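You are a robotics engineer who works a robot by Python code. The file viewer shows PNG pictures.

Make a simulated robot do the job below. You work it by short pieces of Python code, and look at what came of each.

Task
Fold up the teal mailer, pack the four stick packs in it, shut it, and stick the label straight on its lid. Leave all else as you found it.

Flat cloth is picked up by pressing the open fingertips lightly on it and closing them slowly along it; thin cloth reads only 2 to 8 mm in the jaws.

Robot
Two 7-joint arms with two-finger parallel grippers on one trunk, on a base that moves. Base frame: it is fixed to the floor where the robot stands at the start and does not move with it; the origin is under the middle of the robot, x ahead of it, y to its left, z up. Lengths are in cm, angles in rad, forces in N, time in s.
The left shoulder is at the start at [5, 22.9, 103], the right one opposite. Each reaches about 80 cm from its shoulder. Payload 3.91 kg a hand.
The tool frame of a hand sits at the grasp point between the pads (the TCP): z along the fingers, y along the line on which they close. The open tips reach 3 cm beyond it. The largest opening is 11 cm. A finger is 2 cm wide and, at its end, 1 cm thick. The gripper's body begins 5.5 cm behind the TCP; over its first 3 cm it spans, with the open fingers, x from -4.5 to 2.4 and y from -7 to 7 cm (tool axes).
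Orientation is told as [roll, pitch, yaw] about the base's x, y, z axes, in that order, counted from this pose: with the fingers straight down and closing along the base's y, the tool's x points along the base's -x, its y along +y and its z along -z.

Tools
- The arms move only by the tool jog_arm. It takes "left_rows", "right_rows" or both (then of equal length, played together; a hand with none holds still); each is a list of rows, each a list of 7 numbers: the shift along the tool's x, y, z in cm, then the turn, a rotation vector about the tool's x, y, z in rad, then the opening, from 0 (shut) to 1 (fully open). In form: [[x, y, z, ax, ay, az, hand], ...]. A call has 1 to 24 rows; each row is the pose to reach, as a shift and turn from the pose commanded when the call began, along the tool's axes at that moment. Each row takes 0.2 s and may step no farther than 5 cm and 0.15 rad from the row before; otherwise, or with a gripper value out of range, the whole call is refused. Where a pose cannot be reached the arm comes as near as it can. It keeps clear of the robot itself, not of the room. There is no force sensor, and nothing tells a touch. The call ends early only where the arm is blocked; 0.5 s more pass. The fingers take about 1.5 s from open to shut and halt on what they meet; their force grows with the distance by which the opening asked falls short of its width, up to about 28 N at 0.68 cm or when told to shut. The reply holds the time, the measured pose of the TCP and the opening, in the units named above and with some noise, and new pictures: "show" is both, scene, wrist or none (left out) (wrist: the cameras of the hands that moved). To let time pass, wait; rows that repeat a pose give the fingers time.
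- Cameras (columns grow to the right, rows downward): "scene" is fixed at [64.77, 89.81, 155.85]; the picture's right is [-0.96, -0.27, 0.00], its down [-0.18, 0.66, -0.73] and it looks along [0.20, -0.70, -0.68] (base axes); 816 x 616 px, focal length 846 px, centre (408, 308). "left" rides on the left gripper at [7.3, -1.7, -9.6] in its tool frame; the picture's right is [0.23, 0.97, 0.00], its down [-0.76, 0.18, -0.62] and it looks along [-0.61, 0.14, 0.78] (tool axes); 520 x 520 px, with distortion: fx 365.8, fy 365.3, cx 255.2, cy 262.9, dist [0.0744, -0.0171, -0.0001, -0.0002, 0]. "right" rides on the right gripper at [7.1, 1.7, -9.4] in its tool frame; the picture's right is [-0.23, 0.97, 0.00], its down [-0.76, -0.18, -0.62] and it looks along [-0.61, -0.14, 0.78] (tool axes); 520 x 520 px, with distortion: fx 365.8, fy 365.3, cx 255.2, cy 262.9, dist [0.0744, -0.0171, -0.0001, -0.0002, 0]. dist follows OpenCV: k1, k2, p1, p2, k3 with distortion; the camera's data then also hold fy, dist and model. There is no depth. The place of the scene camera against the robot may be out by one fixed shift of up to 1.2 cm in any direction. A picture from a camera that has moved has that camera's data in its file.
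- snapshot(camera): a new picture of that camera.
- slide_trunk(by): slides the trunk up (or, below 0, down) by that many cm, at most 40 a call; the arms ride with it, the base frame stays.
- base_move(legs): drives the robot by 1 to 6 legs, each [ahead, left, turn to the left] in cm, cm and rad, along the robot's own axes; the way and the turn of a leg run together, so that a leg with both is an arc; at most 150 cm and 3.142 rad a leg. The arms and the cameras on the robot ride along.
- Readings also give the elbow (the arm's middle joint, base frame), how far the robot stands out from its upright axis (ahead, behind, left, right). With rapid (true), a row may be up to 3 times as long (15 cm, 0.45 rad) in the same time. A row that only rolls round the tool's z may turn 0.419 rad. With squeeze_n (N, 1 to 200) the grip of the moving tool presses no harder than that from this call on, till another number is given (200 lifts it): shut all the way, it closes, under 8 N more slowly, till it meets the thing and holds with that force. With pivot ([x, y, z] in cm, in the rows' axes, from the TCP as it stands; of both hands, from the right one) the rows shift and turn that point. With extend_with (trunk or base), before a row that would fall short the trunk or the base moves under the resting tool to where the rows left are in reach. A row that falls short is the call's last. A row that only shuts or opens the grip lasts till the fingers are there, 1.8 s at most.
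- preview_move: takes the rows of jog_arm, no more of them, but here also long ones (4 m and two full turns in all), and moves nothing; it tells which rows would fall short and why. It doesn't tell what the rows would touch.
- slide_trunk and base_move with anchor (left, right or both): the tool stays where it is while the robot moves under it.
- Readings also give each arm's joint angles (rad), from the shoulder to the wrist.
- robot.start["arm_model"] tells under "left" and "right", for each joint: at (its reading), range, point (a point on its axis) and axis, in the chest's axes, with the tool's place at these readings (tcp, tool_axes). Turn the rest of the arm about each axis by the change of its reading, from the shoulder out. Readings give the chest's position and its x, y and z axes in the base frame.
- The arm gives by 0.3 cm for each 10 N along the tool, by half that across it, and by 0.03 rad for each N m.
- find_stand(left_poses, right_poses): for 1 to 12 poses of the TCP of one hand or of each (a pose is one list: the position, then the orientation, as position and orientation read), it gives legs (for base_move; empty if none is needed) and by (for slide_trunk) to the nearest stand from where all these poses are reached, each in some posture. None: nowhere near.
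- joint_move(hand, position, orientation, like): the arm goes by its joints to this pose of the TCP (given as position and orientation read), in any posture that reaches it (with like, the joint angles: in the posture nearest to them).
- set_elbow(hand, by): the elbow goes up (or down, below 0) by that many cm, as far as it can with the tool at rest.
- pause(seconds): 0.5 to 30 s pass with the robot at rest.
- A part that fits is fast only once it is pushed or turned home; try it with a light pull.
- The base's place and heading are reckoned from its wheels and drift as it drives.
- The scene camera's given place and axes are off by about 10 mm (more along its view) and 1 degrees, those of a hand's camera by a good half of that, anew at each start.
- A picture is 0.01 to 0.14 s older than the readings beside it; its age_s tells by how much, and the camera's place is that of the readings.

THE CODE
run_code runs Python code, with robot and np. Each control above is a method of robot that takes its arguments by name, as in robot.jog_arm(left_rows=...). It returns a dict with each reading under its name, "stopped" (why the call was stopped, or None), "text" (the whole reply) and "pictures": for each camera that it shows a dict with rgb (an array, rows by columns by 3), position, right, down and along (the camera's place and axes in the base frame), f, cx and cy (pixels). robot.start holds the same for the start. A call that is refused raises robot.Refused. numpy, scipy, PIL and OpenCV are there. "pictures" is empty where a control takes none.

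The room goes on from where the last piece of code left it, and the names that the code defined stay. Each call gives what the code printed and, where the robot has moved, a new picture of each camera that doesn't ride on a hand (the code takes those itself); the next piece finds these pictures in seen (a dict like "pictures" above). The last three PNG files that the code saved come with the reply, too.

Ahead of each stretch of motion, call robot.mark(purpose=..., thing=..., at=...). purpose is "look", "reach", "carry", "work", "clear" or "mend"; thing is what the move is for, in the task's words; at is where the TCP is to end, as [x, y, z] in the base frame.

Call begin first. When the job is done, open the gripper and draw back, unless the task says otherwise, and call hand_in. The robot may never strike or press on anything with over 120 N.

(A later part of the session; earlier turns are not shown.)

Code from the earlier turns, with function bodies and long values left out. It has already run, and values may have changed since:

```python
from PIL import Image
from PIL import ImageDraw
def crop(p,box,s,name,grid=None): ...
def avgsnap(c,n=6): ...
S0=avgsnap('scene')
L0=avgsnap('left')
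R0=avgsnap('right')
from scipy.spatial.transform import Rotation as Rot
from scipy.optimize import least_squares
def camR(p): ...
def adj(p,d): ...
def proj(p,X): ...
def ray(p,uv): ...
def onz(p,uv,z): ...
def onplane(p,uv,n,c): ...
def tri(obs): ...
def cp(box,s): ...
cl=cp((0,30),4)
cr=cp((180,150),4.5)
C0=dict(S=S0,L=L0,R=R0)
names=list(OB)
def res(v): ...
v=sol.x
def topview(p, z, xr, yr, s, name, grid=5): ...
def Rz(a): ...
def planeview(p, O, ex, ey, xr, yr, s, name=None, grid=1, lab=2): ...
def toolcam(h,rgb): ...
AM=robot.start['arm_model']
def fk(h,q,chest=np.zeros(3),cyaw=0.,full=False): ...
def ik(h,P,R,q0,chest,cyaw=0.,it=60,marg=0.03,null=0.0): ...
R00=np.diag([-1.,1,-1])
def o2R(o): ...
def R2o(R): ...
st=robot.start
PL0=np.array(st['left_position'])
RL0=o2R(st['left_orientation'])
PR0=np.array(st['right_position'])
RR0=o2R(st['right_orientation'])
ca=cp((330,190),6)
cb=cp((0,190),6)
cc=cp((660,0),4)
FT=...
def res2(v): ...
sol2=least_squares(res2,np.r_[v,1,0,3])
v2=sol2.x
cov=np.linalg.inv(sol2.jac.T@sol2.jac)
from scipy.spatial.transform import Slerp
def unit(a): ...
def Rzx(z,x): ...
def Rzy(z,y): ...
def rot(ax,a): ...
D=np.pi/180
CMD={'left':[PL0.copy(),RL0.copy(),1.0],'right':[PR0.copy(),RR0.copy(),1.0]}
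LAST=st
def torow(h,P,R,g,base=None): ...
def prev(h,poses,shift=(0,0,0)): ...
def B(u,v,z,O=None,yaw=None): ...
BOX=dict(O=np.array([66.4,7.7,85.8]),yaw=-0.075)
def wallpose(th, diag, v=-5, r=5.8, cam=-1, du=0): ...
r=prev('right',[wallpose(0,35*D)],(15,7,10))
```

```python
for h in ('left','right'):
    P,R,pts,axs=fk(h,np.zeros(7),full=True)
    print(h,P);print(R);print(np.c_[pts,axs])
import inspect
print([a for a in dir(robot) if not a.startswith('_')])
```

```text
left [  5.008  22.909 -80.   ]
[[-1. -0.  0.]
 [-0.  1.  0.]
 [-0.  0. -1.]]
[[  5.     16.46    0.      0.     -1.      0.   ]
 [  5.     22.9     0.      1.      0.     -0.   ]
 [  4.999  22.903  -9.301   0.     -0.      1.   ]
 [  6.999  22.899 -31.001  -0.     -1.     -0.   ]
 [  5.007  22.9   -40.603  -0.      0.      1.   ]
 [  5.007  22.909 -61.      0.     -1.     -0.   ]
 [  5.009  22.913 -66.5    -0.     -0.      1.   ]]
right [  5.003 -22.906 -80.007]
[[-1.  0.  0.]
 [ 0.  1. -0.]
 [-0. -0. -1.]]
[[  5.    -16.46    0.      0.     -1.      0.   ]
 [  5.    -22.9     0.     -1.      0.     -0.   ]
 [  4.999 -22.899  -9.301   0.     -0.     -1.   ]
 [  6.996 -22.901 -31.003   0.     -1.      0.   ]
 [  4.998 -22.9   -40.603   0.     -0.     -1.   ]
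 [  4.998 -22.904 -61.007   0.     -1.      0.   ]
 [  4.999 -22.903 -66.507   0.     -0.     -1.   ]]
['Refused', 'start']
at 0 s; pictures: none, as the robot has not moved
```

```python
RG=np.array(AM['left']['range'])
MY=np.diag([1.,-1,1])
e_=np.array([2,0,-31.]); f_=np.array([-2,0,-30.])
PSI=np.linspace(-np.pi,np.pi,73)[:-1]
def Ry(a): c,s=np.cos(a),np.sin(a); return np.array([[c,0,s],[0,1,0],[-s,0,c]])
_q4=np.linspace(0.14,3.1,600); _d=np.array([np.linalg.norm(e_+Ry(-a)@f_) for a in _q4])
def aik(h,P,R,chest,cyaw=0.):
    """all postures: returns Q[branch,psi,7], elbow[psi,3], margin[branch,psi]"""
    C=Rz(cyaw); P=C.T@(np.array(P)-chest); R=C.T@R
    if h=='right': P=MY@P; R=MY@R@MY
    w=P-19*R[:,2]-np.array([5,22.9,0]); d=np.linalg.norm(w)
    over=max(0,d-_d[0])
    q4=np.interp(-d,-_d,_q4); w0=e_+Ry(-q4)@f_; n=w/d
    ref=unit(np.array([0,0,-1.])+n*n[2]+1e-6); ref2=np.cross(ref,n)   # psi=0: elbow down; psi>0: outward
    n0=unit(w0); a0=unit(e_-n0*(e_@n0)); F0=np.array([n0,a0,np.cross(n0,a0)]).T
    a=np.outer(np.cos(PSI),ref)-np.outer(np.sin(PSI),ref2)
    F=np.stack([np.tile(n,(len(PSI),1)),a,np.cross(n,a)],2)
    R3=F@F0.T
    el=R3@e_+np.array([5,22.9,0])
    # R3 = Ry(-q1) Rx(q2) Rz(q3)
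    q2=np.arcsin(np.clip(-R3[:,1,2],-1,1)); q1=-np.arctan2(R3[:,0,2],R3[:,2,2]); q3=np.arctan2(R3[:,1,0],R3[:,1,1])
    W=np.transpose(R3@Ry(-q4),(0,2,1))@(R@R00.T)   # Rz(q5) Ry(-q6) Rz(q7)
    b=np.arccos(np.clip(W[:,2,2],-1,1)); q5=np.arctan2(W[:,1,2],W[:,0,2]); q7=np.arctan2(W[:,2,1],-W[:,2,0])
    wr=lambda x:(x+np.pi)%(2*np.pi)-np.pi
    Q=[]
    for sh in (0,1):
        A=[q1,q2,q3] if sh==0 else [wr(q1+np.pi),np.pi-q2,wr(q3+np.pi)]
        Q.append(np.stack(A+[np.full_like(q1,q4),q5,-b,q7],1))
        Q.append(np.stack(A+[np.full_like(q1,q4),wr(q5+np.pi),b,wr(q7+np.pi)],1))
    Q=np.array(Q); mg=np.minimum(Q-RG[:,0],RG[:,1]-Q).min(2)
    if over>0: mg=mg*0-over/10
    if h=='right': el=el@MY
    return Q,el@C.T+chest,mg
for h,P,R in (('left',PL0,RL0),('right',PR0,RR0)):
    Q,el,mg=aik(h,P,R,np.array(st['chest position']))
    i=np.unravel_index(np.abs(Q-st[h+'_joint angles']).sum(2).argmin(),mg.shape); print(h,i,PSI[i[1]],Q[i],el[i[1]],st[h+'_joint angles'])
def best(h,P,R,chest,br=None,cyaw=0.):
    Q,el,mg=aik(h,P,R,np.array(chest,float),cyaw)
    ok=(PSI>-0.3)&(PSI<2.6); m=np.where(ok,mg,-9)[:2]
    out=[]
    for b in (0,1):
        i=m[b].argmax(); g=PSI[m[b]>0.03]
        out.append(f'{m[b,i]:5.2f}'+(f'[{g.min():.1f},{g.max():.1f}]' if len(g) else '[       ]'))
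    return ' '.join(out)
for bx,dz in [(5,10),(10,10),(15,10),(15,20),(20,10),(20,20)]:
  ch=(bx,7,103+dz); print('--',ch)
  for cam in (-1,1):
    print(cam,' | '.join(best('right',*wallpose(t*D,35*D,cam=cam),ch) for t in (0,45,90,130)))
```

```text
left (np.int64(0), np.int64(51)) 1.3089969389957474 [ 1.738  0.661 -1.237  1.403  1.638 -2.023  0.783] [ 30.247  40.362 107.962] [1.751, 0.66, -1.258, 1.395, 1.648, -2.011, 0.777]
right (np.int64(1), np.int64(52)) 1.3962634015954638 [ 1.81   0.462 -1.192  1.694 -1.27   2.014 -1.802] [ 32.667 -35.126 110.536] [1.813, 0.464, -1.197, 1.693, -1.269, 2.011, -1.803]
-- (5, 7, 113)
-1  0.63[-0.3,2.2]  0.45[-0.3,2.2] |  0.50[-0.3,2.4]  0.27[-0.1,1.8] |  0.93[-0.1,2.3]  0.68[-0.1,2.4] | -0.15[       ] -0.15[       ]
1  0.63[-0.3,2.2]  0.63[-0.3,2.2] |  0.50[-0.3,2.4]  0.27[-0.1,1.8] |  0.68[-0.1,2.3]  0.93[-0.1,2.4] | -0.15[       ] -0.15[       ]
-- (10, 7, 113)
-1  0.50[-0.3,2.1]  0.47[-0.3,2.1] |  0.32[-0.3,2.4]  0.16[0.1,1.2] |  0.84[0.1,2.4]  0.54[0.1,2.4] |  0.45[0.4,2.0]  0.53[0.4,2.4]
1  0.50[-0.3,2.1]  0.50[-0.3,2.1] |  0.32[-0.3,2.4]  0.16[0.1,1.6] |  0.54[0.1,2.4]  0.84[0.1,2.4] |  0.45[0.4,2.0]  0.53[0.4,2.4]
-- (15, 7, 113)
-1  0.39[-0.3,2.0]  0.39[-0.3,2.0] |  0.16[-0.3,2.4]  0.05[0.4,1.0] |  0.62[0.3,2.4]  0.39[0.3,2.4] |  0.57[0.5,2.0]  0.66[0.5,2.4]
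1  0.39[-0.3,2.0]  0.39[-0.3,2.0] |  0.16[-0.3,2.4]  0.05[0.4,1.0] |  0.39[0.3,2.4]  0.62[0.3,2.4] |  0.51[0.5,2.0]  0.68[0.5,2.4]
-- (15, 7, 123)
-1  0.75[-0.3,2.0]  0.71[-0.3,2.0] |  0.38[-0.3,2.2]  0.02[       ] |  0.74[-0.3,2.4]  0.54[-0.3,2.4] |  0.61[0.3,2.1]  0.70[0.3,2.4]
1  0.63[-0.3,2.0]  0.75[-0.3,2.0] |  0.38[-0.3,2.2]  0.02[       ] |  0.54[-0.3,2.4]  0.74[-0.3,2.4] |  0.61[0.3,2.1]  0.70[0.3,2.4]
-- (20, 7, 113)
-1  0.31[-0.3,1.8]  0.31[-0.3,1.8] |  0.02[       ] -0.08[       ] |  0.42[0.3,2.4]  0.28[0.3,2.4] |  0.64[0.5,2.0]  0.58[0.5,2.4]
1  0.31[-0.3,1.8]  0.31[-0.3,1.8] |  0.02[       ] -0.08[       ] |  0.28[0.3,2.4]  0.42[0.3,2.4] |  0.46[0.5,2.0]  0.77[0.5,2.4]
-- (20, 7, 123)
-1  0.67[-0.1,1.7]  0.67[-0.3,1.7] |  0.26[-0.3,2.1]  0.02[       ] |  0.55[-0.3,2.4]  0.49[-0.3,2.4] |  0.70[0.3,2.1]  0.69[0.3,2.4]
1  0.58[-0.1,1.7]  0.67[-0.3,1.7] |  0.26[-0.3,2.1]  0.02[       ] |  0.49[-0.3,2.4]  0.55[-0.3,2.4] |  0.61[0.3,2.1]  0.82[0.3,2.4]
at 0 s; pictures: none, as the robot has not moved
```

```python
def sync(r,hands=('left','right')):
    global LAST
    LAST=r
    for h in hands:
        CMD[h][0]=np.array(r[h+'_position'],float); CMD[h][1]=o2R(r[h+'_orientation'])
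def show(r):
    for k in r:
        if k not in ('text','pictures'): print(k,r[k])
robot.mark(purpose='reach',thing='teal mailer',at=[58.6,-2.4,122.9])
r1=robot.slide_trunk(by=18); show(r1)
L1=avgsnap('left'); R1=avgsnap('right'); S1=avgsnap('scene',3)
r2=robot.base_move(legs=[[18,7,0]]); show(r2); sync(r2)
L2=avgsnap('left'); R2=avgsnap('right'); S2=avgsnap('scene')
def side(ims,name,s=1):
    ims=[Image.fromarray(i['rgb']) if isinstance(i,dict) else i for i in ims]
    W=sum(i.width for i in ims);H=max(i.height for i in ims); o=Image.new('RGB',(W,H)); x=0
    for i in ims: o.paste(i,(x,0)); x+=i.width
    if s!=1: o=o.resize((int(W*s),int(H*s)),Image.BICUBIC)
    o.save(name)
side([L1,R1],'a.png',1.5); side([L2,R2],'b.png',1.5)
```

```text
stopped None
clock 3.0
left_position [50.9, 22.97, 120.05]
left_orientation [0.0, 0.003, 0.003]
left_gripper_width 11.03
left_joint angles [1.749, 0.66, -1.257, 1.396, 1.646, -2.011, 0.778]
left_elbow [30.09, 40.7, 126.08]
right_position [40.67, -9.48, 122.84]
right_orientation [-0.001, 0.001, 0.002]
right_gripper_width 10.98
right_joint angles [1.813, 0.466, -1.197, 1.693, -1.269, 2.011, -1.803]
right_elbow [32.66, -35.27, 128.34]
trunk travel left (down, up) [-43.0, 7.3]
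robot x, y, heading [0.19, 0.01, 0.002]
stands out [55.7, 29.5, 47.4, 41.9]
chest position [0.08, -0.06, 120.93]
chest axes [[1.0, 0.0, -0.0002], [0.0, 1.0, 0.0], [0.0002, 0.0, 1.0]]
stopped None
clock 5.0
left_position [68.92, 29.81, 120.09]
left_orientation [0.0, 0.001, 0.005]
left_gripper_width 11.03
left_joint angles [1.751, 0.658, -1.257, 1.395, 1.648, -2.012, 0.777]
left_elbow [48.58, 47.52, 126.04]
right_position [58.71, -2.38, 122.82]
right_orientation [-0.001, 0.001, 0.004]
right_gripper_width 10.98
right_joint angles [1.813, 0.464, -1.196, 1.693, -1.269, 2.011, -1.803]
right_elbow [50.99, -27.95, 128.54]
trunk travel left (down, up) [-42.9, 7.4]
robot x, y, heading [18.08, 6.78, 0.001]
stands out [55.7, 29.5, 47.4, 41.9]
chest position [18.17, 6.97, 120.99]
chest axes [[1.0, 0.0024, 0.0003], [-0.0024, 1.0, 0.0001], [-0.0003, -0.0001, 1.0]]
at 5 s; pictures: scene, a.png, b.png
```

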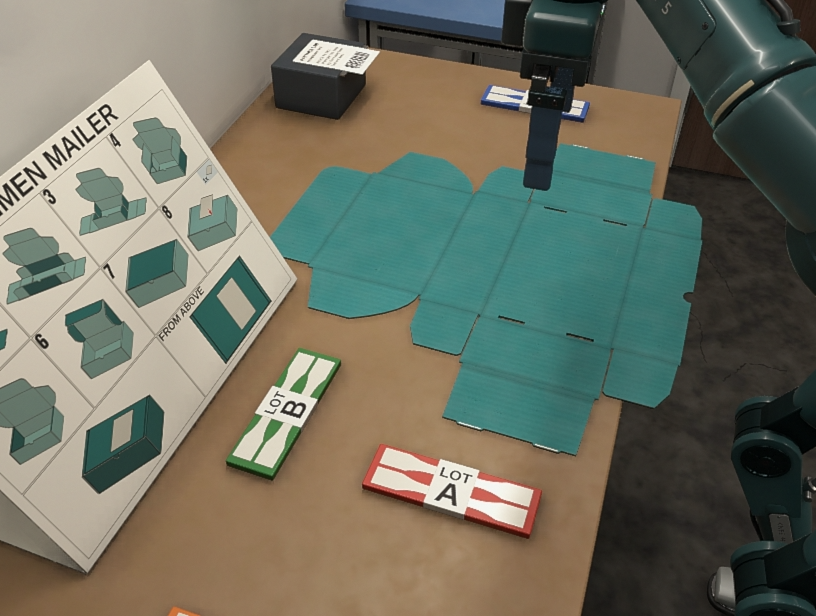

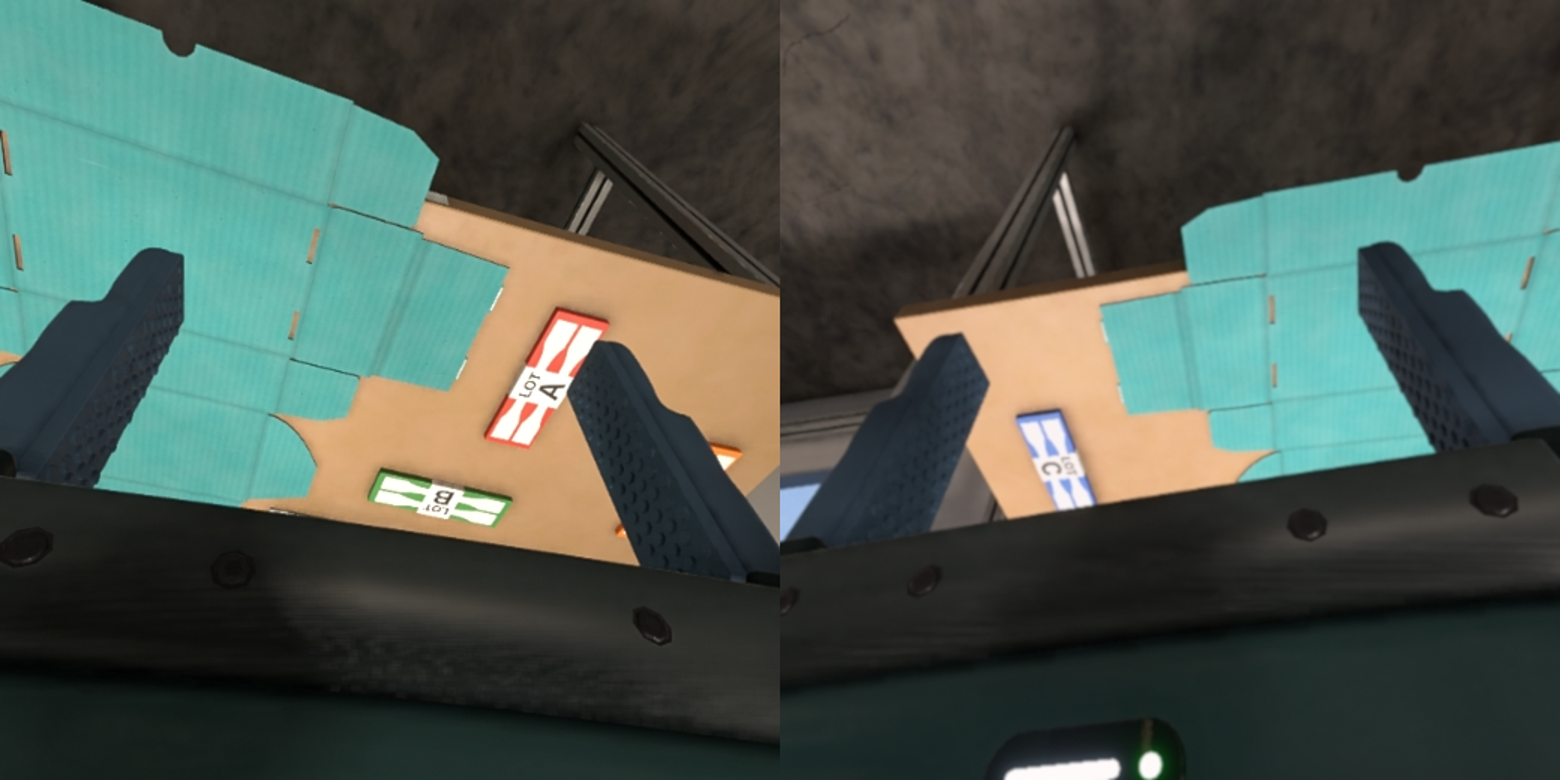

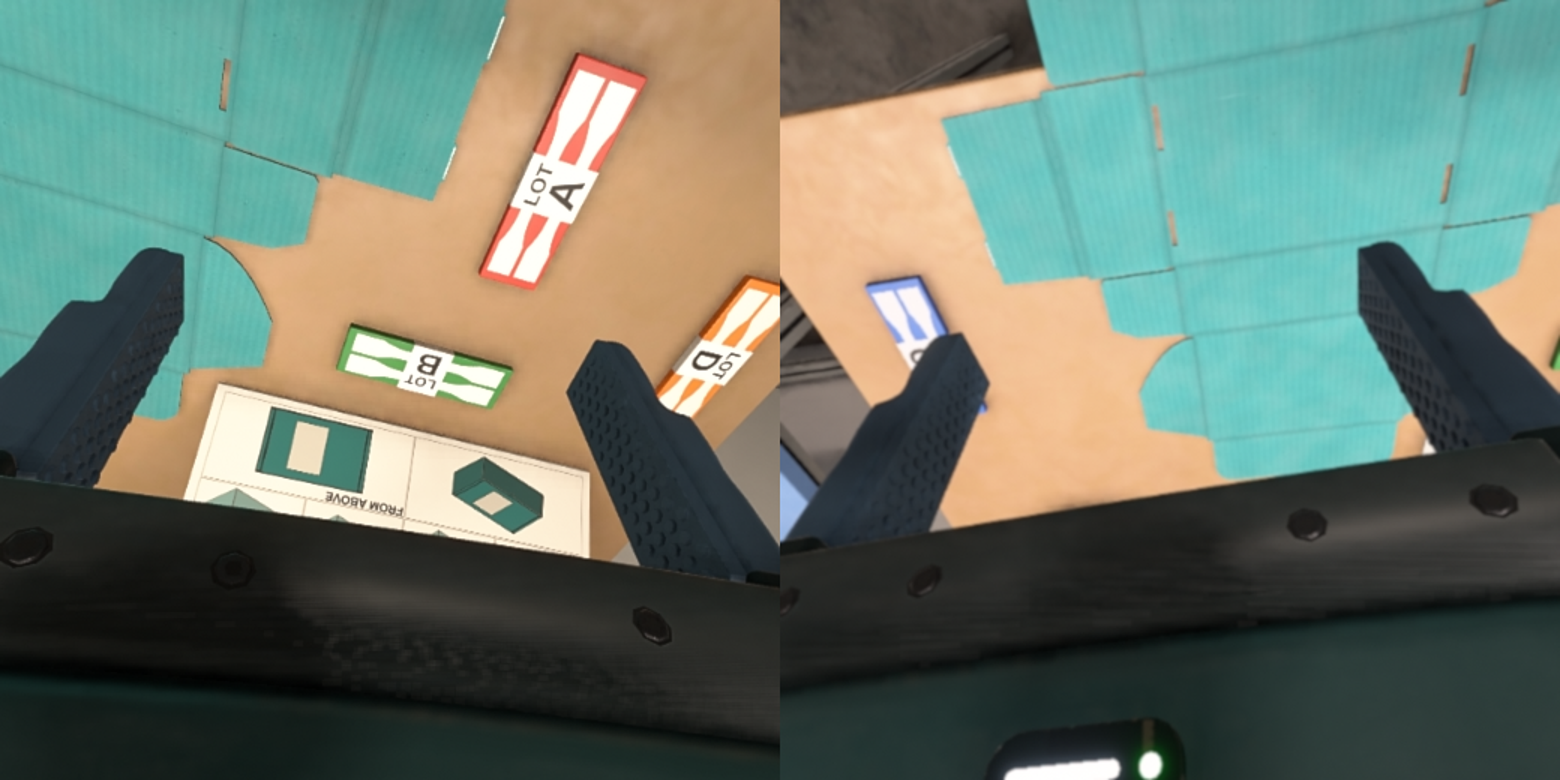

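```python
from scipy.ndimage import map_coordinates, gaussian_filter
DIM=dict(a=7.68,sh=12.07,fw=7.7,fv=11.85,eh=11.75,el=7.3,bw=7.77,ld=15.05,lv=10.9,tk=7.0,tv=10.55,df=6.9,ow=7.78,sp=0.65,iw=7.55,
         oa=7.8,i0=7.42,i1=7.1,e0=0.3,e1=7.5,e2=7.2,e2l=4.8,e3=5.85,d1=6.75,d2=11.95,d3=14.25,sv=11.45,s0=2.5,s1=5.7)
ANG0=dict(F=0,Bk=0,Ld=0,Tk=0,eFL=0,eFR=0,eBL=0,eBR=0,dL=0,dR=0,oL=0,oR=0,sL=0,sR=0,iL=0,iR=0)
def child(T,org,out,ang):
    # T=(R,t) of parent; panel frame: x away from the hinge, y along the hinge, z the inner face normal
    R,t=T; out=np.array([out[0],out[1],0.]); n=np.array([0,0,1.]); c,s=np.cos(ang),np.sin(ang)
    x=c*out+s*n; z=-s*out+c*n
    return (R@np.array([x,np.cross(z,x),z]).T, t+R@np.array([org[0],org[1],0.]))
def panels(O,yaw,A=None,d=None,tilt=None):
    d=d or DIM; a=dict(ANG0); a.update(A or {}); a={k:x*D for k,x in a.items()}
    R=Rz(yaw) if tilt is None else Rz(yaw)@tilt
    T={'fl':(R,np.array(O,float))}; Pg={}
    Pg['fl']=[(-d['a'],-d['sh']),(d['a'],-d['sh']),(d['a'],d['sh']),(-d['a'],d['sh'])]
    T['F']=child(T['fl'],(-d['a'],0),(-1,0),a['F']); T['Bk']=child(T['fl'],(d['a'],0),(1,0),a['Bk'])
    Pg['F']=[(0,-d['fv']),(d['fw'],-d['fv']),(d['fw'],-1.07),(d['fw']-1.07,0),(d['fw'],1.07),(d['fw'],d['fv']),(0,d['fv'])]
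    Pg['Bk']=[(0,-d['fv']),(d['bw'],-d['fv']),(d['bw'],d['fv']),(0,d['fv'])]
    T['Ld']=child(T['Bk'],(d['bw'],0),(1,0),a['Ld']); Pg['Ld']=[(0,-d['lv']),(d['ld'],-d['lv']),(d['ld'],d['lv']),(0,d['lv'])]
    T['Tk']=child(T['Ld'],(d['ld'],0),(1,0),a['Tk']); tk,tv=d['tk'],d['tv']
    Pg['Tk']=[(0,-tv),(tk-2,-tv),(tk-.6,-tv+.6),(tk,-tv+2),(tk,tv-2),(tk-.6,tv-.6),(tk-2,tv),(0,tv)]
    for S,s in (('L',1),('R',-1)):
        for W,w,k in (('F','F',-s),('B','Bk',s)):
            n='e'+W+S; T[n]=child(T[w],(0,k*d['eh']),(0,k),a[n])
            Pg[n]=[(x,-k*y) for x,y in [(0,d['e0']),(d['el'],d['e0']),(d['el'],d['e3']),(d['e2l'],d['e2']),(0,d['e1'])]]
        n='d'+S; T[n]=child(T['Ld'],(0,s*d['lv']),(0,s),a[n])
        Pg[n]=[(x,-s*y) for x,y in [(0,.2),(2.1,.85),(4.1,2.3),(5.6,4.2),(d['df'],d['d1']),(d['df'],d['d2']),(0,d['d3'])]]
        T['o'+S]=child(T['fl'],(0,s*d['sh']),(0,s),a['o'+S]); Pg['o'+S]=[(0,-d['oa']),(d['ow'],-d['oa']),(d['ow'],d['oa']),(0,d['oa'])]
        T['s'+S]=child(T['o'+S],(d['ow'],0),(1,0),a['s'+S]); Pg['s'+S]=[(0,-d['i0']),(d['sp'],-d['i0']),(d['sp'],d['i0']),(0,d['i0'])]
        T['i'+S]=child(T['s'+S],(d['sp'],0),(1,0),a['i'+S]); Pg['i'+S]=[(0,-d['i0']),(d['iw'],-d['i1']),(d['iw'],d['i1']),(0,d['i0'])]
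    W={k:np.c_[np.array(g),np.zeros(len(g))]@T[k][0].T+T[k][1] for k,g in Pg.items()}
    return W,T,Pg
def segs(O,yaw,d):
    W,T,Pg=panels(O,yaw,None,d); out=[]
    use={'F':[1,4],'Tk':[0,3,6]}
    for S in 'LR':
        use['eF'+S]=[1,2,3]; use['eB'+S]=[1,2,3]; use['d'+S]=[4,5]; use['i'+S]=[0,2]
    for k,idx in use.items():
        c=W[k].mean(0)
        for i in idx: out.append((W[k][i],W[k][(i+1)%len(W[k])],c))
    for S in 'LR':
        w=W['i'+S]; m=(w[1]+w[2])/2; e=unit(w[2]-w[1]); out.append((m-2.4*e,m+2.4*e,w.mean(0)))
    return out
def teal(p):
    if '_t' not in p:
        f=p['rgb'].astype(float); p['_t']=gaussian_filter(f[...,1]-f[...,0],0.5)
    return p['_t']
VIEWS=[('S',S0,0),('L',L0,0),('R',R0,0),('L',L1,0),('R',R1,0),('L',L2,1),('R',R2,1),('S',S2,0)]
for _,p,_ in VIEWS: teal(p)
dk=['a','fw','el','bw','ld','tk','tv','df','iw','i0','i1','e1','e2','e3','d2','d3']
def unpack(x):
    d=dict(DIM); d.update({k:DIM[k]+x[25+i] for i,k in enumerate(dk)})
    cams=[]
    for c,p,mv in VIEWS:
        q=adj(p,x[6*'SLR'.index(c):6*'SLR'.index(c)+6])
        if mv:
            Rm=Rz(x[24]); c0=np.array([18,7,0.]); q['position']=Rm@(q['position']-c0)+c0+[x[22],x[23],0]
            for k in ('right','down','along'): q[k]=Rm@q[k]
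        cams.append(q)
    return cams,x[18:21],x[21],d
TS=np.linspace(0.15,0.85,7)
def samples(O,yaw,d):
    Pn=[];Tn=[];Cn=[]
    for a,b,c in segs(O,yaw,d):
        for t in TS: Pn.append(a+(b-a)*t); Tn.append(unit(b-a)); Cn.append(c)
    return np.array(Pn),np.array(Tn),np.array(Cn)
def measure(x,rng):
    cams,O,yaw,d=unpack(x); Pn,Tn,Cn=samples(O,yaw,d); M=[]
    for vi,q in enumerate(cams):
        t=teal(q); uv=proj(q,Pn); tg=proj(q,Pn+0.1*Tn)-uv; n=np.c_[tg[:,1],-tg[:,0]]; n/=np.linalg.norm(n,axis=1)[:,None]
        n*=np.sign(((uv-proj(q,Cn))*n).sum(1))[:,None]; f=q['rgb'].astype(float)
        for i in range(len(Pn)):
            if not(rng<uv[i,0]<t.shape[1]-rng and rng<uv[i,1]<t.shape[0]-rng) or (Pn[i]-q['position'])@q['along']<5: continue
            s=np.arange(-rng,rng,0.1); pts=uv[i]+s[:,None]*n[i]
            val=map_coordinates(t,[pts[:,1],pts[:,0]],order=1); hi=val[:8].mean(); lo=val[-8:].mean()
            if hi<50 or lo>0: continue
            j=np.argmax(val<(hi+min(lo,0)*0.6)/2); M.append((vi,i,pts[j],n[i]))
    return M
def res3(x,M):
    cams,O,yaw,d=unpack(x); Pn,_,_=samples(O,yaw,d); U=[proj(q,Pn) for q in cams]
    r=[((U[vi][i]-p)@n)/1.0 for vi,i,p,n in M]
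    r+=list(x[0:3]/np.array([0.7,0.7,1.2]))+list(x[3:6]/0.012)
    for i in (1,2): r+=list(x[6*i:6*i+3]/np.array([.4,.4,.8]))+list(x[6*i+3:6*i+6]/0.008)
    r+=list(x[22:25]/np.array([.3,.3,.005]))+list(x[25:]/0.2)
    cm=dict(S=cams[0],L=cams[1],R=cams[2])
    for c,h,(sx,sy),uv in FT:
        P,R=(PL0,RL0) if h=='L' else (PR0,RR0)
        r+=list((proj(cm[c],P+R@np.array([sx*.97,sy*5.5,3]))[0]-uv)/(2.0 if c!='S' else 1))
    return np.array(r)
x=np.r_[v2[:18],66.2,7.75,86.1,-0.076,0,0,0,np.zeros(len(dk))]
for rng in (9,6,5):
    M=measure(x,rng); s3=least_squares(res3,x,args=(M,),loss='soft_l1'); x=s3.x
    print(len(M),np.bincount([m[0] for m in M]),np.std(s3.fun[:len(M)]),x[18:25])
print(x[:18].reshape(3,6)); print(s3.fun[-18:]); print({k:round(unpack(x)[3][k],2) for k in dk})
cov=np.linalg.inv(s3.jac.T@s3.jac); print('sd',np.sqrt(np.diag(cov))[:25])
```

```text
734 [178  42  38  85  74  55  88 174] 0.42438453195583786 [66.433  7.88  86.021 -0.068 -0.085  0.254 -0.002]
748 [181  43  38  88  75  55  91 177] 0.3672084214639167 [66.454  7.888 86.008 -0.068 -0.069  0.273 -0.002]
754 [179  49  38  88  76  56  91 177] 0.30946380954838565 [66.474  7.89  85.99  -0.068 -0.056  0.278 -0.002]
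[[ 0.736  1.255 -0.393 -0.007 -0.002 -0.014]
 [-0.289 -0.234 -0.737 -0.006  0.006 -0.004]
 [ 0.121 -0.153 -1.489 -0.008  0.002 -0.002]]
[ 1.578 -0.424  1.127 -0.289 -0.018 -0.014 -0.126  0.354 -0.527  0.8   -0.663  0.316 -0.193  0.065  0.251 -0.285  2.323 -0.784]
{'a': np.float64(7.7), 'fw': np.float64(7.7), 'el': np.float64(7.25), 'bw': np.float64(7.78), 'ld': np.float64(15.05), 'tk': np.float64(7.0), 'tv': np.float64(10.5), 'df': np.float64(6.86), 'iw': np.float64(7.5), 'i0': np.float64(7.37), 'i1': np.float64(7.07), 'e1': np.float64(7.51), 'e2': np.float64(7.15), 'e3': np.float64(5.89), 'd2': np.float64(11.88), 'd3': np.float64(14.33)}
sd [0.213 0.175 0.261 0.001 0.002 0.002 0.064 0.048 0.103 0.001 0.002 0.002 0.061 0.053 0.096 0.002 0.002 0.002 0.108 0.063 0.108 0.002 0.056 0.087 0.001]
at 5 s; pictures: none, as the robot has not moved
```

```python
DIM.update(unpack(x)[3]); DIM={k:float(a) for k,a in DIM.items()}
DC=dict(scene=x[0:6].copy(),left=x[6:12].copy(),right=x[12:18].copy())
DRIFT=dict(R=Rz(x[24]),c=np.array([18,7,0.]),t=np.array([x[22],x[23],0]))   # true = R(p-c)+c+t
def t2r(p): return DRIFT['R'].T@(np.array(p)-DRIFT['c']-DRIFT['t'])+DRIFT['c']
def cam(p,c):
    q=adj(p,DC[c]); q.pop('_t',None)
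    if c=='scene':
        q['position']=t2r(q['position'])
        for k in ('right','down','along'): q[k]=DRIFT['R'].T@q[k]
    return q
def snap(c,n=4): return cam(avgsnap(c,n),c)
BOX=dict(O=t2r(x[18:21]),yaw=float(x[21]-x[24])); print(BOX); ZS=float(BOX['O'][2])
def BR(R): return Rz(BOX['yaw'])@R
def tool(pitch,head,roll=0):
    """box frame: fingers point along heading (deg from +u to +v), pitch deg below level; roll 0 = camera behind/below"""
    p,hd=pitch*D,head*D; z=np.array([np.cos(p)*np.cos(hd),np.cos(p)*np.sin(hd),-np.sin(p)])
    xx=np.array([-np.sin(p)*np.cos(hd),-np.sin(p)*np.sin(hd),-np.cos(p)])
    return Rzx(z,xx)@Rz(roll*D)
def tip(uvz,Rl,g,sp=12,off=(0,0,3)):
    """waypoint that puts the tool point off at uvz (box frame)"""
    R=BR(Rl); return (B(*uvz)-R@np.array(off,float),R,g,sp)
def sample(h,wps,n=None,wmax=0.14,base=None):
    b=base or CMD[h]; K=[(b[0],b[1],b[2],0)]+list(wps); T=[0]
    for a,c in zip(K[:-1],K[1:]):
        dp=np.linalg.norm(c[0]-a[0]); da=np.linalg.norm(Rot.from_matrix(a[1].T@c[1]).as_rotvec())
        T.append(T[-1]+max(dp/min(c[3],23),da/wmax*0.2,abs(c[2]-a[2])*1.5,c[4] if len(c)>4 else 0,1e-3))
    T=np.array(T); n0=int(np.ceil(T[-1]/0.2-1e-6)); n=max(n or n0,n0)
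    ts=np.arange(1,n+1)/n*T[-1]; ts[-1]=T[-1]
    Pn=np.array([k[0] for k in K]); sl=Slerp(T,Rot.from_matrix(np.array([k[1] for k in K])))
    return [(np.array([np.interp(t,T,Pn[:,i]) for i in range(3)]),sl(t).as_matrix(),float(np.interp(t,T,[k[2] for k in K]))) for t in ts]
def plan(left=None,right=None,stretch=True):
    W={h:w for h,w in (('left',left),('right',right)) if w}
    S={h:sample(h,w) for h,w in W.items()}; n=max(len(s) for s in S.values())
    for h in S:
        S[h]=sample(h,W[h],n) if stretch else S[h]+[S[h][-1]]*(n-len(S[h]))
    return S
def check(S):
    n=len(next(iter(S.values()))); idx=np.unique(np.linspace(0,n-1,min(n,24)).round().astype(int))
    t=robot.preview_move(**{h+'_rows':[torow(h,*S[h][i]) for i in idx] for h in S})['text']
    print(n,'rows;',t); return t
LOG=[]
def run(S,**kw):
    global LAST
    n=len(next(iter(S.values()))); k=int(np.ceil(n/24)); cuts=np.linspace(0,n,k+1).round().astype(int)
    for a,b in zip(cuts[:-1],cuts[1:]):
        r=robot.jog_arm(**{h+'_rows':[torow(h,*s) for s in S[h][a:b]] for h in S},**kw); LAST=r; LOG.append(r)
        if r['stopped'] or 'short' in r['text']:
            print('STOP',r['text']); sync(r,list(S)); return r
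        for h in S: CMD[h]=list(S[h][b-1])
    state(); return r
def inbox(P): return Rz(BOX['yaw']).T@(np.array(P)-BOX['O'])
def state():
    r=LAST
    for h in ('left','right'):
        P=np.array(r[h+'_position']);R=o2R(r[h+'_orientation'])
        print(h,'tip(box)',inbox(P+3*R[:,2]).round(2),'err',(P-CMD[h][0]).round(2),Rot.from_matrix(R@CMD[h][1].T).as_rotvec().round(3),'w',r[h+'_gripper_width'],'q',np.round(r[h+'_joint angles'],2))
    print('t',r['clock'],'chest',r['chest position'])
def mark(purpose,thing,S,h): robot.mark(purpose=purpose,thing=thing,at=[round(float(a),1) for a in S[h][-1][0]])
def poke_front(th,v=8.5,pitch=50,head=-15,sp=9):
    Rl=tool(pitch,head); t=th*D; w=np.array([-np.cos(t),0,np.sin(t)]); nout=np.array([-np.sin(t),0,-np.cos(t)])
    Hh=np.array([-DIM['a'],v,0])+0.25*nout
    if th<pitch: return tip(Hh+7.7*w,Rl,0,sp,off=(-1,0,1.0))
    return tip(Hh+5.7*w,Rl,0,sp,off=(-1,0,3))
RD=tool(90,0)
Rl=tool(50,-15)
wl=[tip((-16,12,10),tool(65,-10),0,22),tip((-18,9.5,1.5),Rl,0,18),tip((-17,8.7,-3),Rl,0,12)]
wr=[tip((-0.8,-5.5,6),RD,0.27,22),tip((-0.8,-5.5,1),RD,0.27,10)]
S=plan(wl,wr); check(S)
S2_=plan(wl+[poke_front(t) for t in range(0,131,10)],wr); check(S2_)
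```

```text
{'O': array([66.528,  7.711, 85.99 ]), 'yaw': -0.06623787381738422}
13 rows; left hand would fall short: row 8, 9, 10, 11, 12, 13 (row 8: joint 4 at its end (1 is at the shoulder); short by 2.5 cm and 0.035 rad; another posture of the arm reaches the last pose; with extend_with the robot looks for a place from which the rows are in reach)
22 rows; left hand would fall short: row 8, 9, 10, 11, 12, 13 (row 8: joint 4 at its end (1 is at the shoulder); short by 3.7 cm and 0.087 rad; another posture of the arm reaches the last pose; with extend_with the robot looks for a place from which the rows are in reach)
at 5 s; pictures: scene
```

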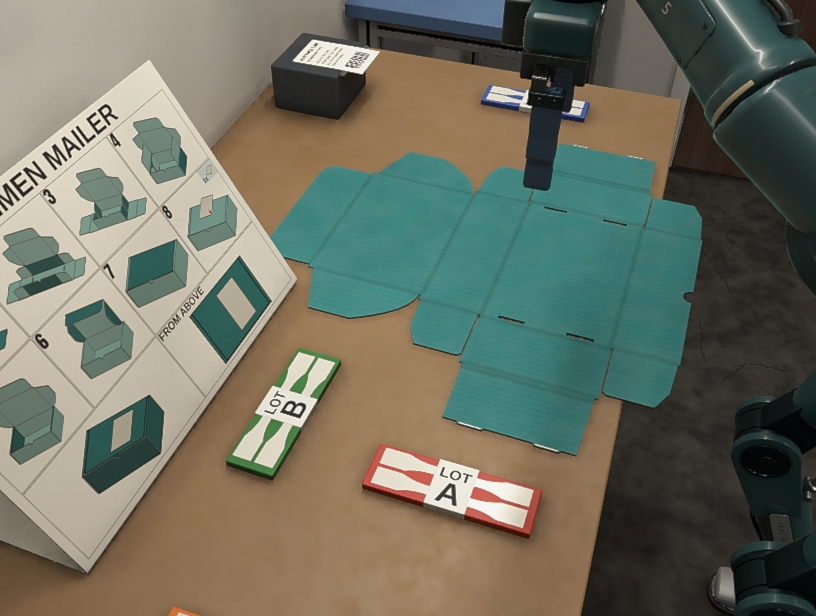

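```python
def chest(): 
    ax=np.array(LAST['chest axes']); return np.array(LAST['chest position']),float(np.arctan2(ax[0][1],ax[0][0]))
def track(h,path,verbose=True,q0=None,ch=None):
    """greedy posture tracking along a path, as a first check of the joint limits"""
    c,cy=ch or chest(); q=np.array(LAST[h+'_joint angles'] if q0 is None else q0); out=[]
    for P,R,*_ in path:
        Q,el,mg=aik(h,P,R,c,cy); cost=((Q-q)**2).sum(2)+20*np.clip(0.25-np.minimum(Q-RG[:,0],RG[:,1]-Q),0,9).__pow__(2).sum(2)
        i=np.unravel_index(cost.argmin(),cost.shape); step=np.abs(Q[i]-q).max(); q=Q[i]; out.append((q,el[i[1]],mg[i],step,PSI[i[1]]))
    if verbose:
        k=int(np.argmin([o[2] for o in out])); print(h,'min margin %.2f at row %d/%d'%(out[k][2],k+1,len(out)),out[k][0].round(2),'max step %.2f'%max(o[3] for o in out),'end',q.round(2),'psi %.1f'%out[-1][4])
    return out
def poke_front(th,v=8.5,pitch=50,head=-5,sp=9):
    Rl=tool(pitch,head); t=th*D; w=np.array([-np.cos(t),0,np.sin(t)]); nout=np.array([-np.sin(t),0,-np.cos(t)])
    Hh=np.array([-DIM['a'],v,0])+0.25*nout
    if th<pitch: return tip(Hh+7.7*w,Rl,0,sp,off=(-1,0,1.0))
    return tip(Hh+5.7*w,Rl,0,sp,off=(-1,0,3))
Rl=tool(50,-5)
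wl=[tip((-13.5,10,5),tool(62,-5),0,22),tip((-17.3,8.8,0.8),tool(54,-5),0,18),tip((-16.2,8.6,-3.2),Rl,0,12)]
S=plan(wl,wr); check(S); track('left',S['left']); track('right',S['right'])
S2_=plan(wl+[poke_front(t) for t in range(0,131,10)],wr); check(S2_); track('left',S2_['left']);
```

```text
12 rows; every row is in reach
left min margin 0.04 at row 10/12 [ 1.07  0.71 -1.91  2.47  0.2  -1.59  1.73] max step 0.26 end [ 0.99  0.68 -2.    2.34 -0.01 -1.51  1.78] psi 1.4
right min margin 0.23 at row 1/12 [ 1.96  0.51 -1.49  1.73 -1.18  1.77 -1.87] max step 0.30 end [ 1.43  0.33 -1.76  1.5  -1.69  1.33 -1.88] psi 1.7
21 rows; every row is in reach
left min margin 0.04 at row 9/21 [ 1.08  0.74 -1.79  2.47  0.35 -1.57  1.64] max step 0.27 end [ 0.99  0.71 -1.5   2.21  0.35 -1.43  1.38] psi 1.3
at 5 s; pictures: scene
```

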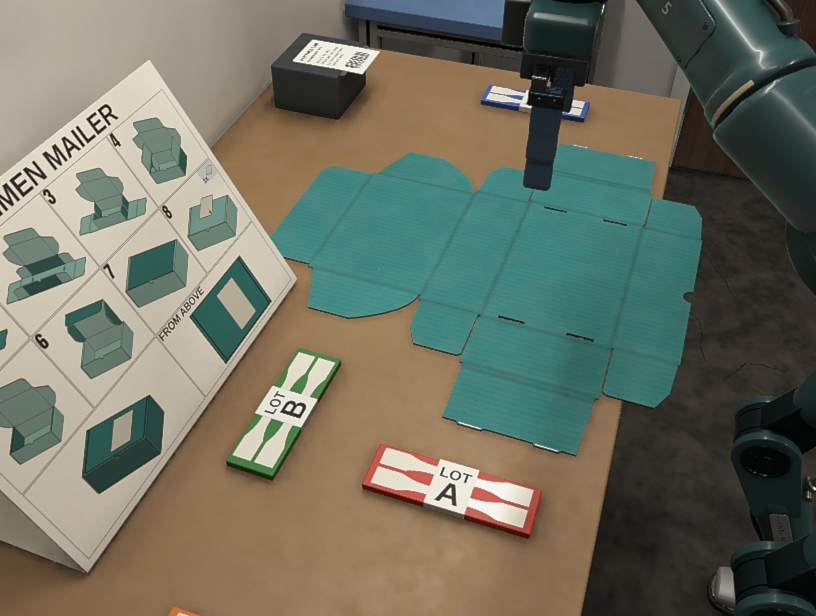

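```python
wl=[tip((-14,9.5,4.5),tool(62,-5),0,22),tip((-17.8,8.5,0.5),tool(55,-5),0,12),tip((-16.8,8.5,-3.2),Rl,0,10)]
S=plan(wl,wr); t=check(S)
if 'every row' in t:
    mark('reach','teal mailer: floor and front wall',S,'right'); run(S)
    pl,pr,ps=snap('left'),snap('right'),snap('scene')
def overlay(p,A=None,s=2,O=None,yaw=None,hands=True,tilt=None,box=None,only=None):
    im=Image.fromarray(p['rgb']); im=im.resize((im.width*s,im.height*s),Image.BICUBIC); d=ImageDraw.Draw(im)
    def line(a,b,col):
        Pn=np.linspace(a,b,12); ok=((Pn-p['position'])@p['along'])/np.linalg.norm(Pn-p['position'],axis=1)>0.62
        uv=(proj(p,Pn)+0.5)*s
        for i in range(11):
            if ok[i] and ok[i+1]: d.line([tuple(uv[i]),tuple(uv[i+1])],fill=col)
    if A is not None:
        W,_,_=panels(BOX['O'] if O is None else O,BOX['yaw'] if yaw is None else yaw,A,tilt=tilt)
        for k,w in W.items():
            if only and k not in only: continue
            for i in range(len(w)): line(w[i],w[(i+1)%len(w)],(255,255,0))
    if hands:
        for h in ('left','right'):
            P=np.array(LAST[h+'_position']);R=o2R(LAST[h+'_orientation']);w=LAST[h+'_gripper_width']/2
            for sg in (-1,1):
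                c=[P+R@np.array([a,sg*(w+b),3]) for a,b in ((1,0),(1,1),(-1,1),(-1,0))]
                for i in range(4): line(c[i],c[(i+1)%4],(255,0,255))
    if box: im=im.crop([b*s for b in box])
    return im
side([overlay(pl,{}),overlay(pr,{})],'a.png',0.8); overlay(ps,{}).save('b.png')
```

```text
13 rows; every row is in reach
left tip(box) [-16.64   8.59  -3.31] err [ 0.17  0.08 -0.11] [ 0.001  0.002 -0.001] w 0.0 q [ 1.02  0.66 -2.05  2.35 -0.02 -1.53  1.83]
right tip(box) [-0.7  -5.45  1.02] err [0.1  0.03 0.02] [ 0.002 -0.     0.001] w 3.03 q [ 1.41  0.33 -1.73  1.49 -1.71  1.35 -1.89]
t 8.4 chest [18.19, 6.94, 121.09]
at 8 s; pictures: scene, a.png, b.png
```

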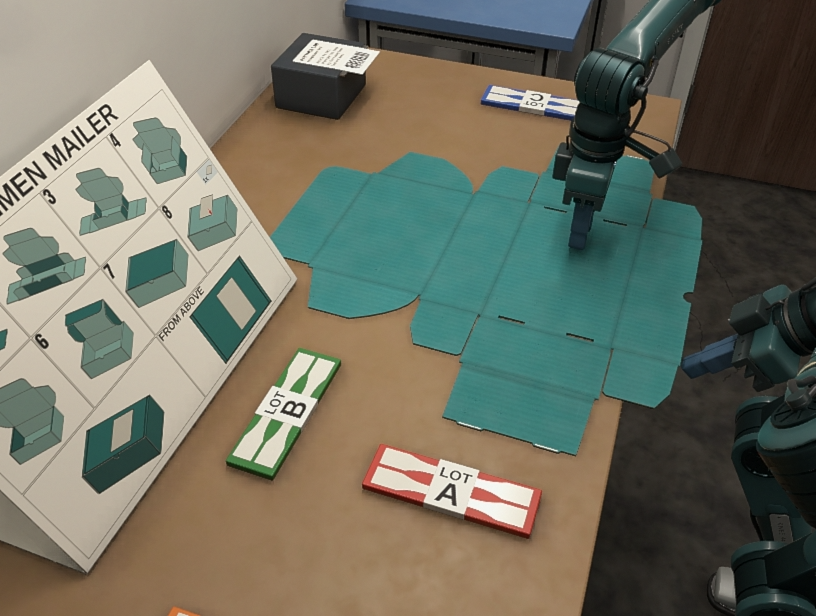

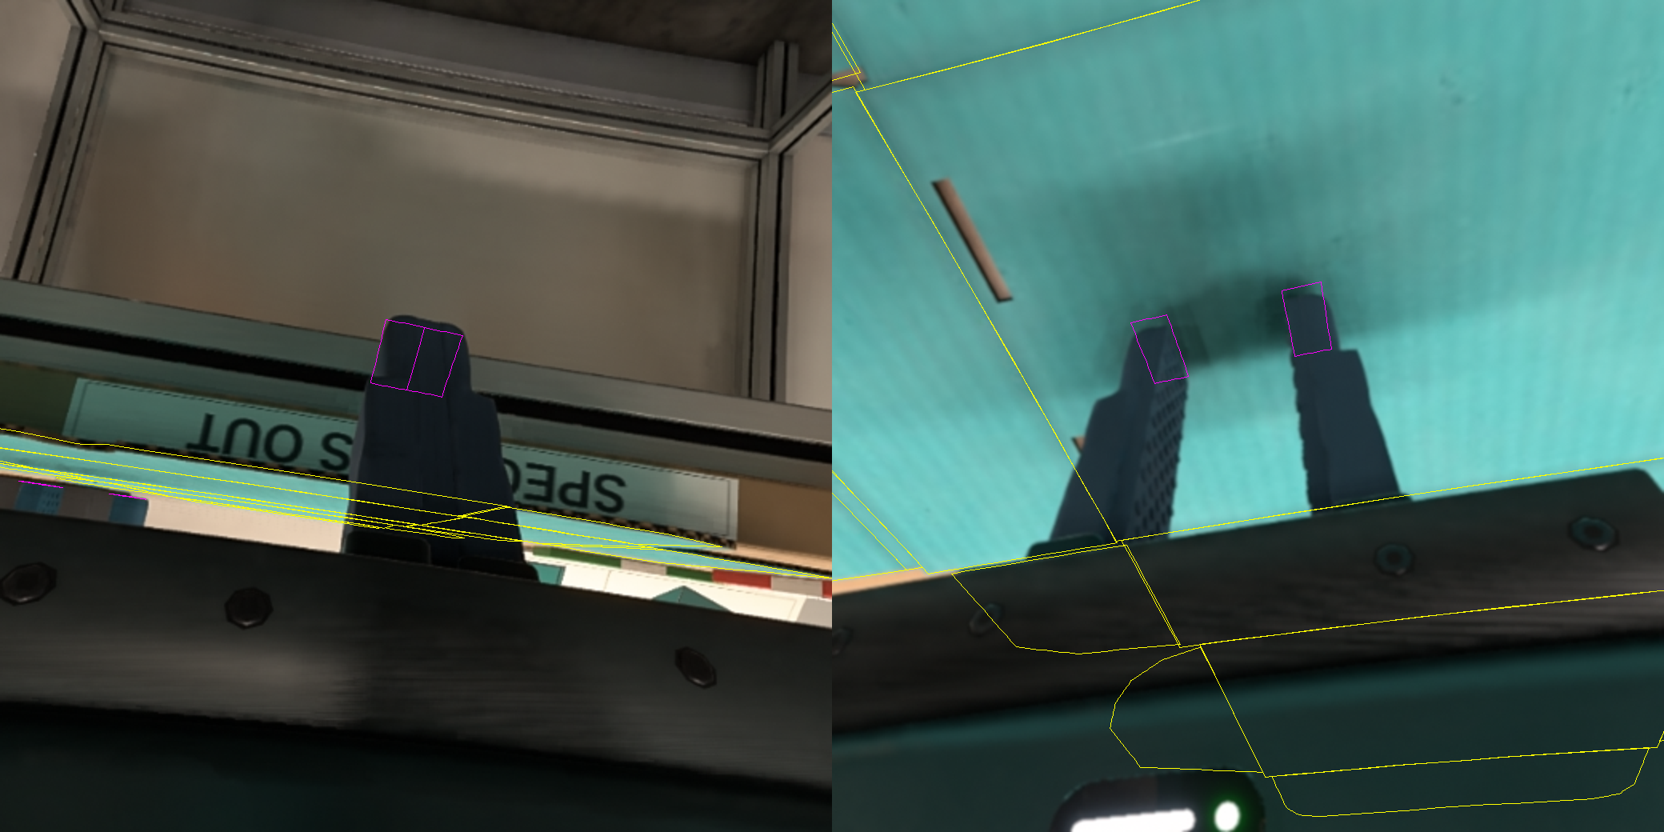

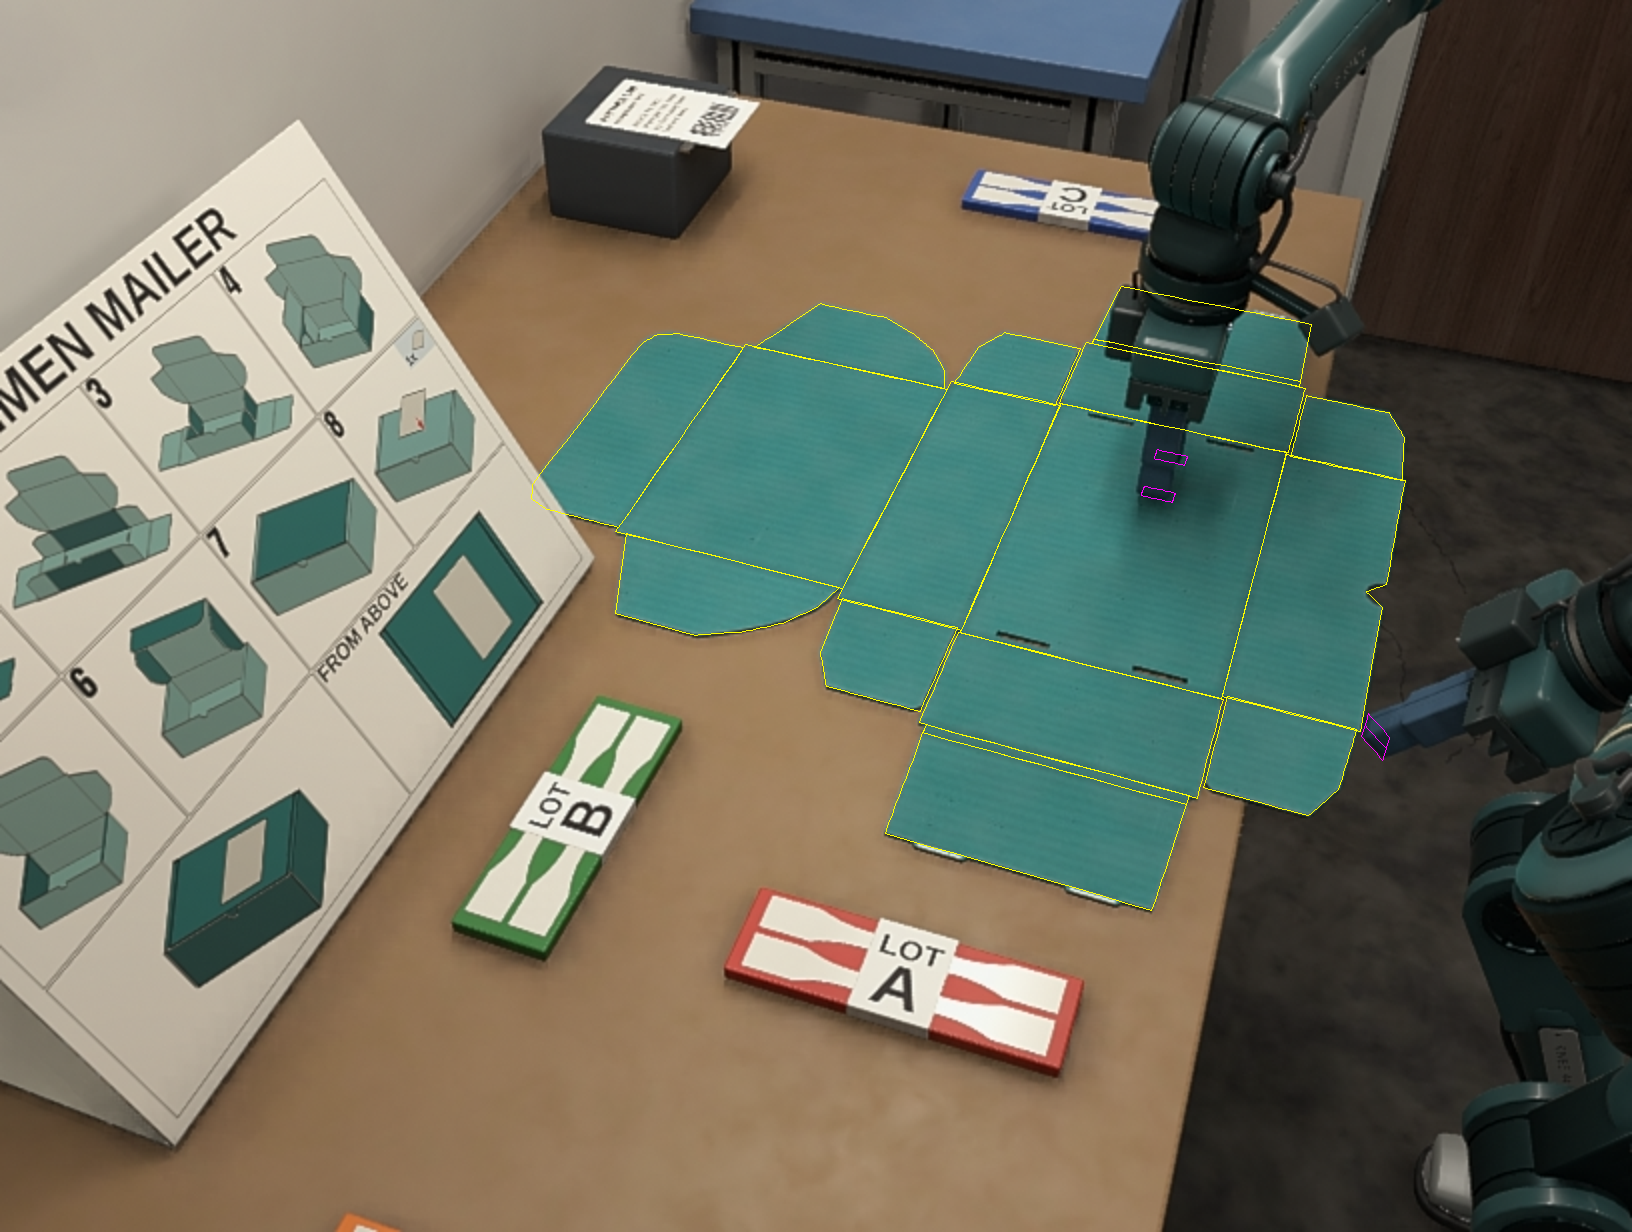

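```python
S=plan(right=[tip((-0.8,-5.5,-0.35),RD,0.27,3)])
mark('work','teal mailer: hold the floor down',S,'right'); run(S)
pl=snap('left'); overlay(pl,None,s=4,box=(0,260,260,380)).save('a.png')
```

```text
left tip(box) [-16.82   8.62  -3.25] err [-0.01  0.11 -0.05] [ 0.002 -0.001  0.   ] w 0.0 q [ 1.02  0.66 -2.05  2.35 -0.02 -1.53  1.83]
right tip(box) [-0.67 -5.38  0.34] err [0.12 0.11 0.69] [-0.001 -0.004  0.001] w 3.0 q [ 1.4   0.32 -1.74  1.47 -1.72  1.33 -1.89]
t 9.3 chest [18.08, 6.92, 121.24]
at 9 s; pictures: scene, a.png
```

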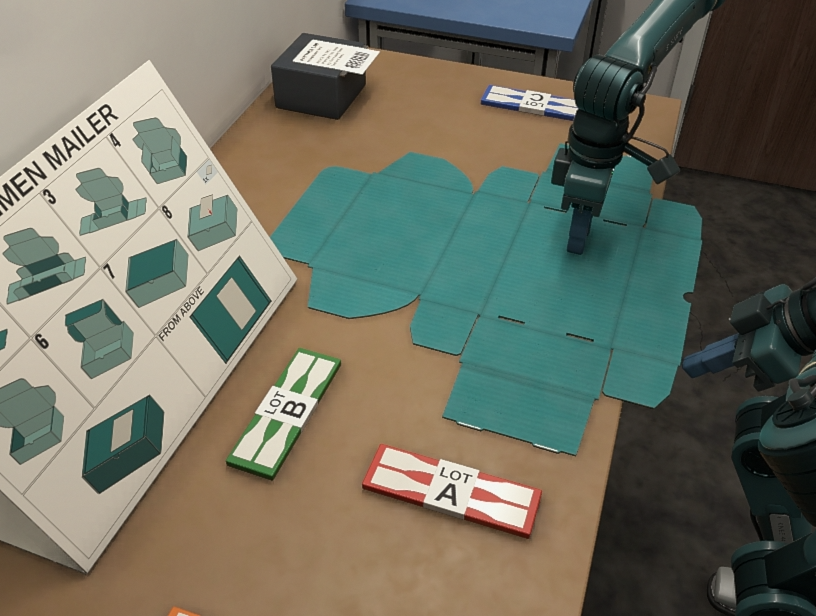

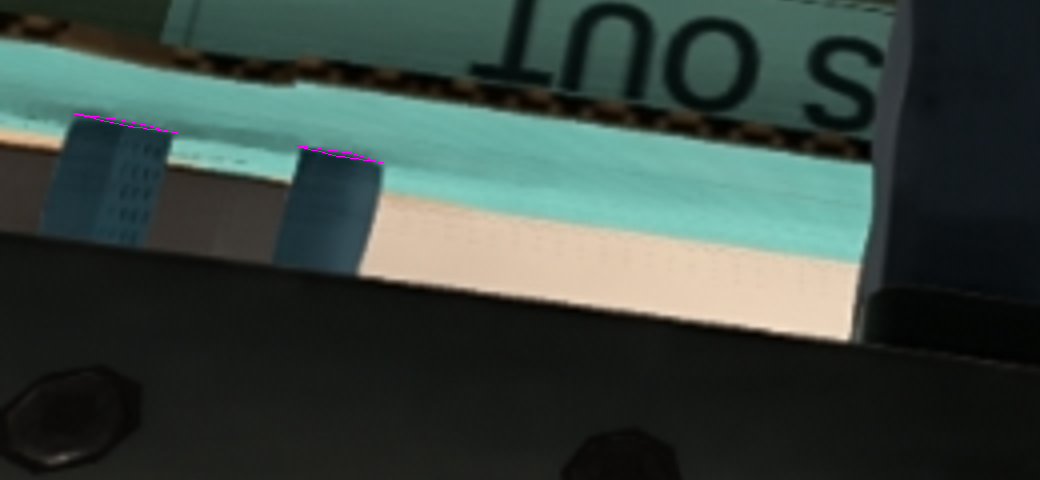

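```python
BOX['O'][2]+=0.25; ZS=float(BOX['O'][2]); DRIFT['t'][2]-=0.25
wl=[poke_front(t) for t in list(range(0,111,10))+[115]]
S=plan(wl,[tip((-0.8,-5.5,-0.3),RD,0.27,3)],stretch=False)
mark('work','teal mailer: fold the front wall',S,'left'); run(S)
ps1=snap('scene'); pr1=snap('right')
S=plan([tip((-9.5,9.5,5.8),tool(55,-8),0,10),tip((-13,13,5),tool(65,-15),0,12)])
mark('reach','teal mailer: left front ear',S,'left'); run(S)
ps,pr,pl=snap('scene'),snap('right'),snap('left')
side([overlay(ps1,dict(F=115),s=3,box=(520,130,780,430)),overlay(ps,dict(F=90),s=3,box=(520,130,780,430))],'a.png')
side([overlay(pl,dict(F=90)),overlay(pr,dict(F=90))],'b.png',0.8)
```

```text
left tip(box) [-6.38  8.85  4.41] err [-0.07  0.28 -0.21] [0.005 0.004 0.002] w 0.0 q [ 1.3   0.7  -1.82  2.27  0.43 -1.39  1.61]
right tip(box) [-0.42 -5.4   0.1 ] err [0.37 0.07 0.4 ] [ 0.001 -0.005 -0.001] w 3.02 q [ 1.4   0.33 -1.74  1.48 -1.72  1.34 -1.89]
t 11.6 chest [18.09, 6.99, 120.95]
left tip(box) [-13.08  13.03   4.89] err [-0.08  0.05 -0.11] [-0.003  0.    -0.002] w 0.0 q [ 1.41  0.95 -1.84  2.43  0.77 -1.24  1.31]
right tip(box) [-0.46 -5.41  0.09] err [0.33 0.07 0.39] [-0.001 -0.004  0.001] w 3.03 q [ 1.4   0.33 -1.74  1.48 -1.72  1.34 -1.89]
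t 13.0 chest [18.25, 7.03, 121.03]
at 13 s; pictures: scene, a.png, b.png
```

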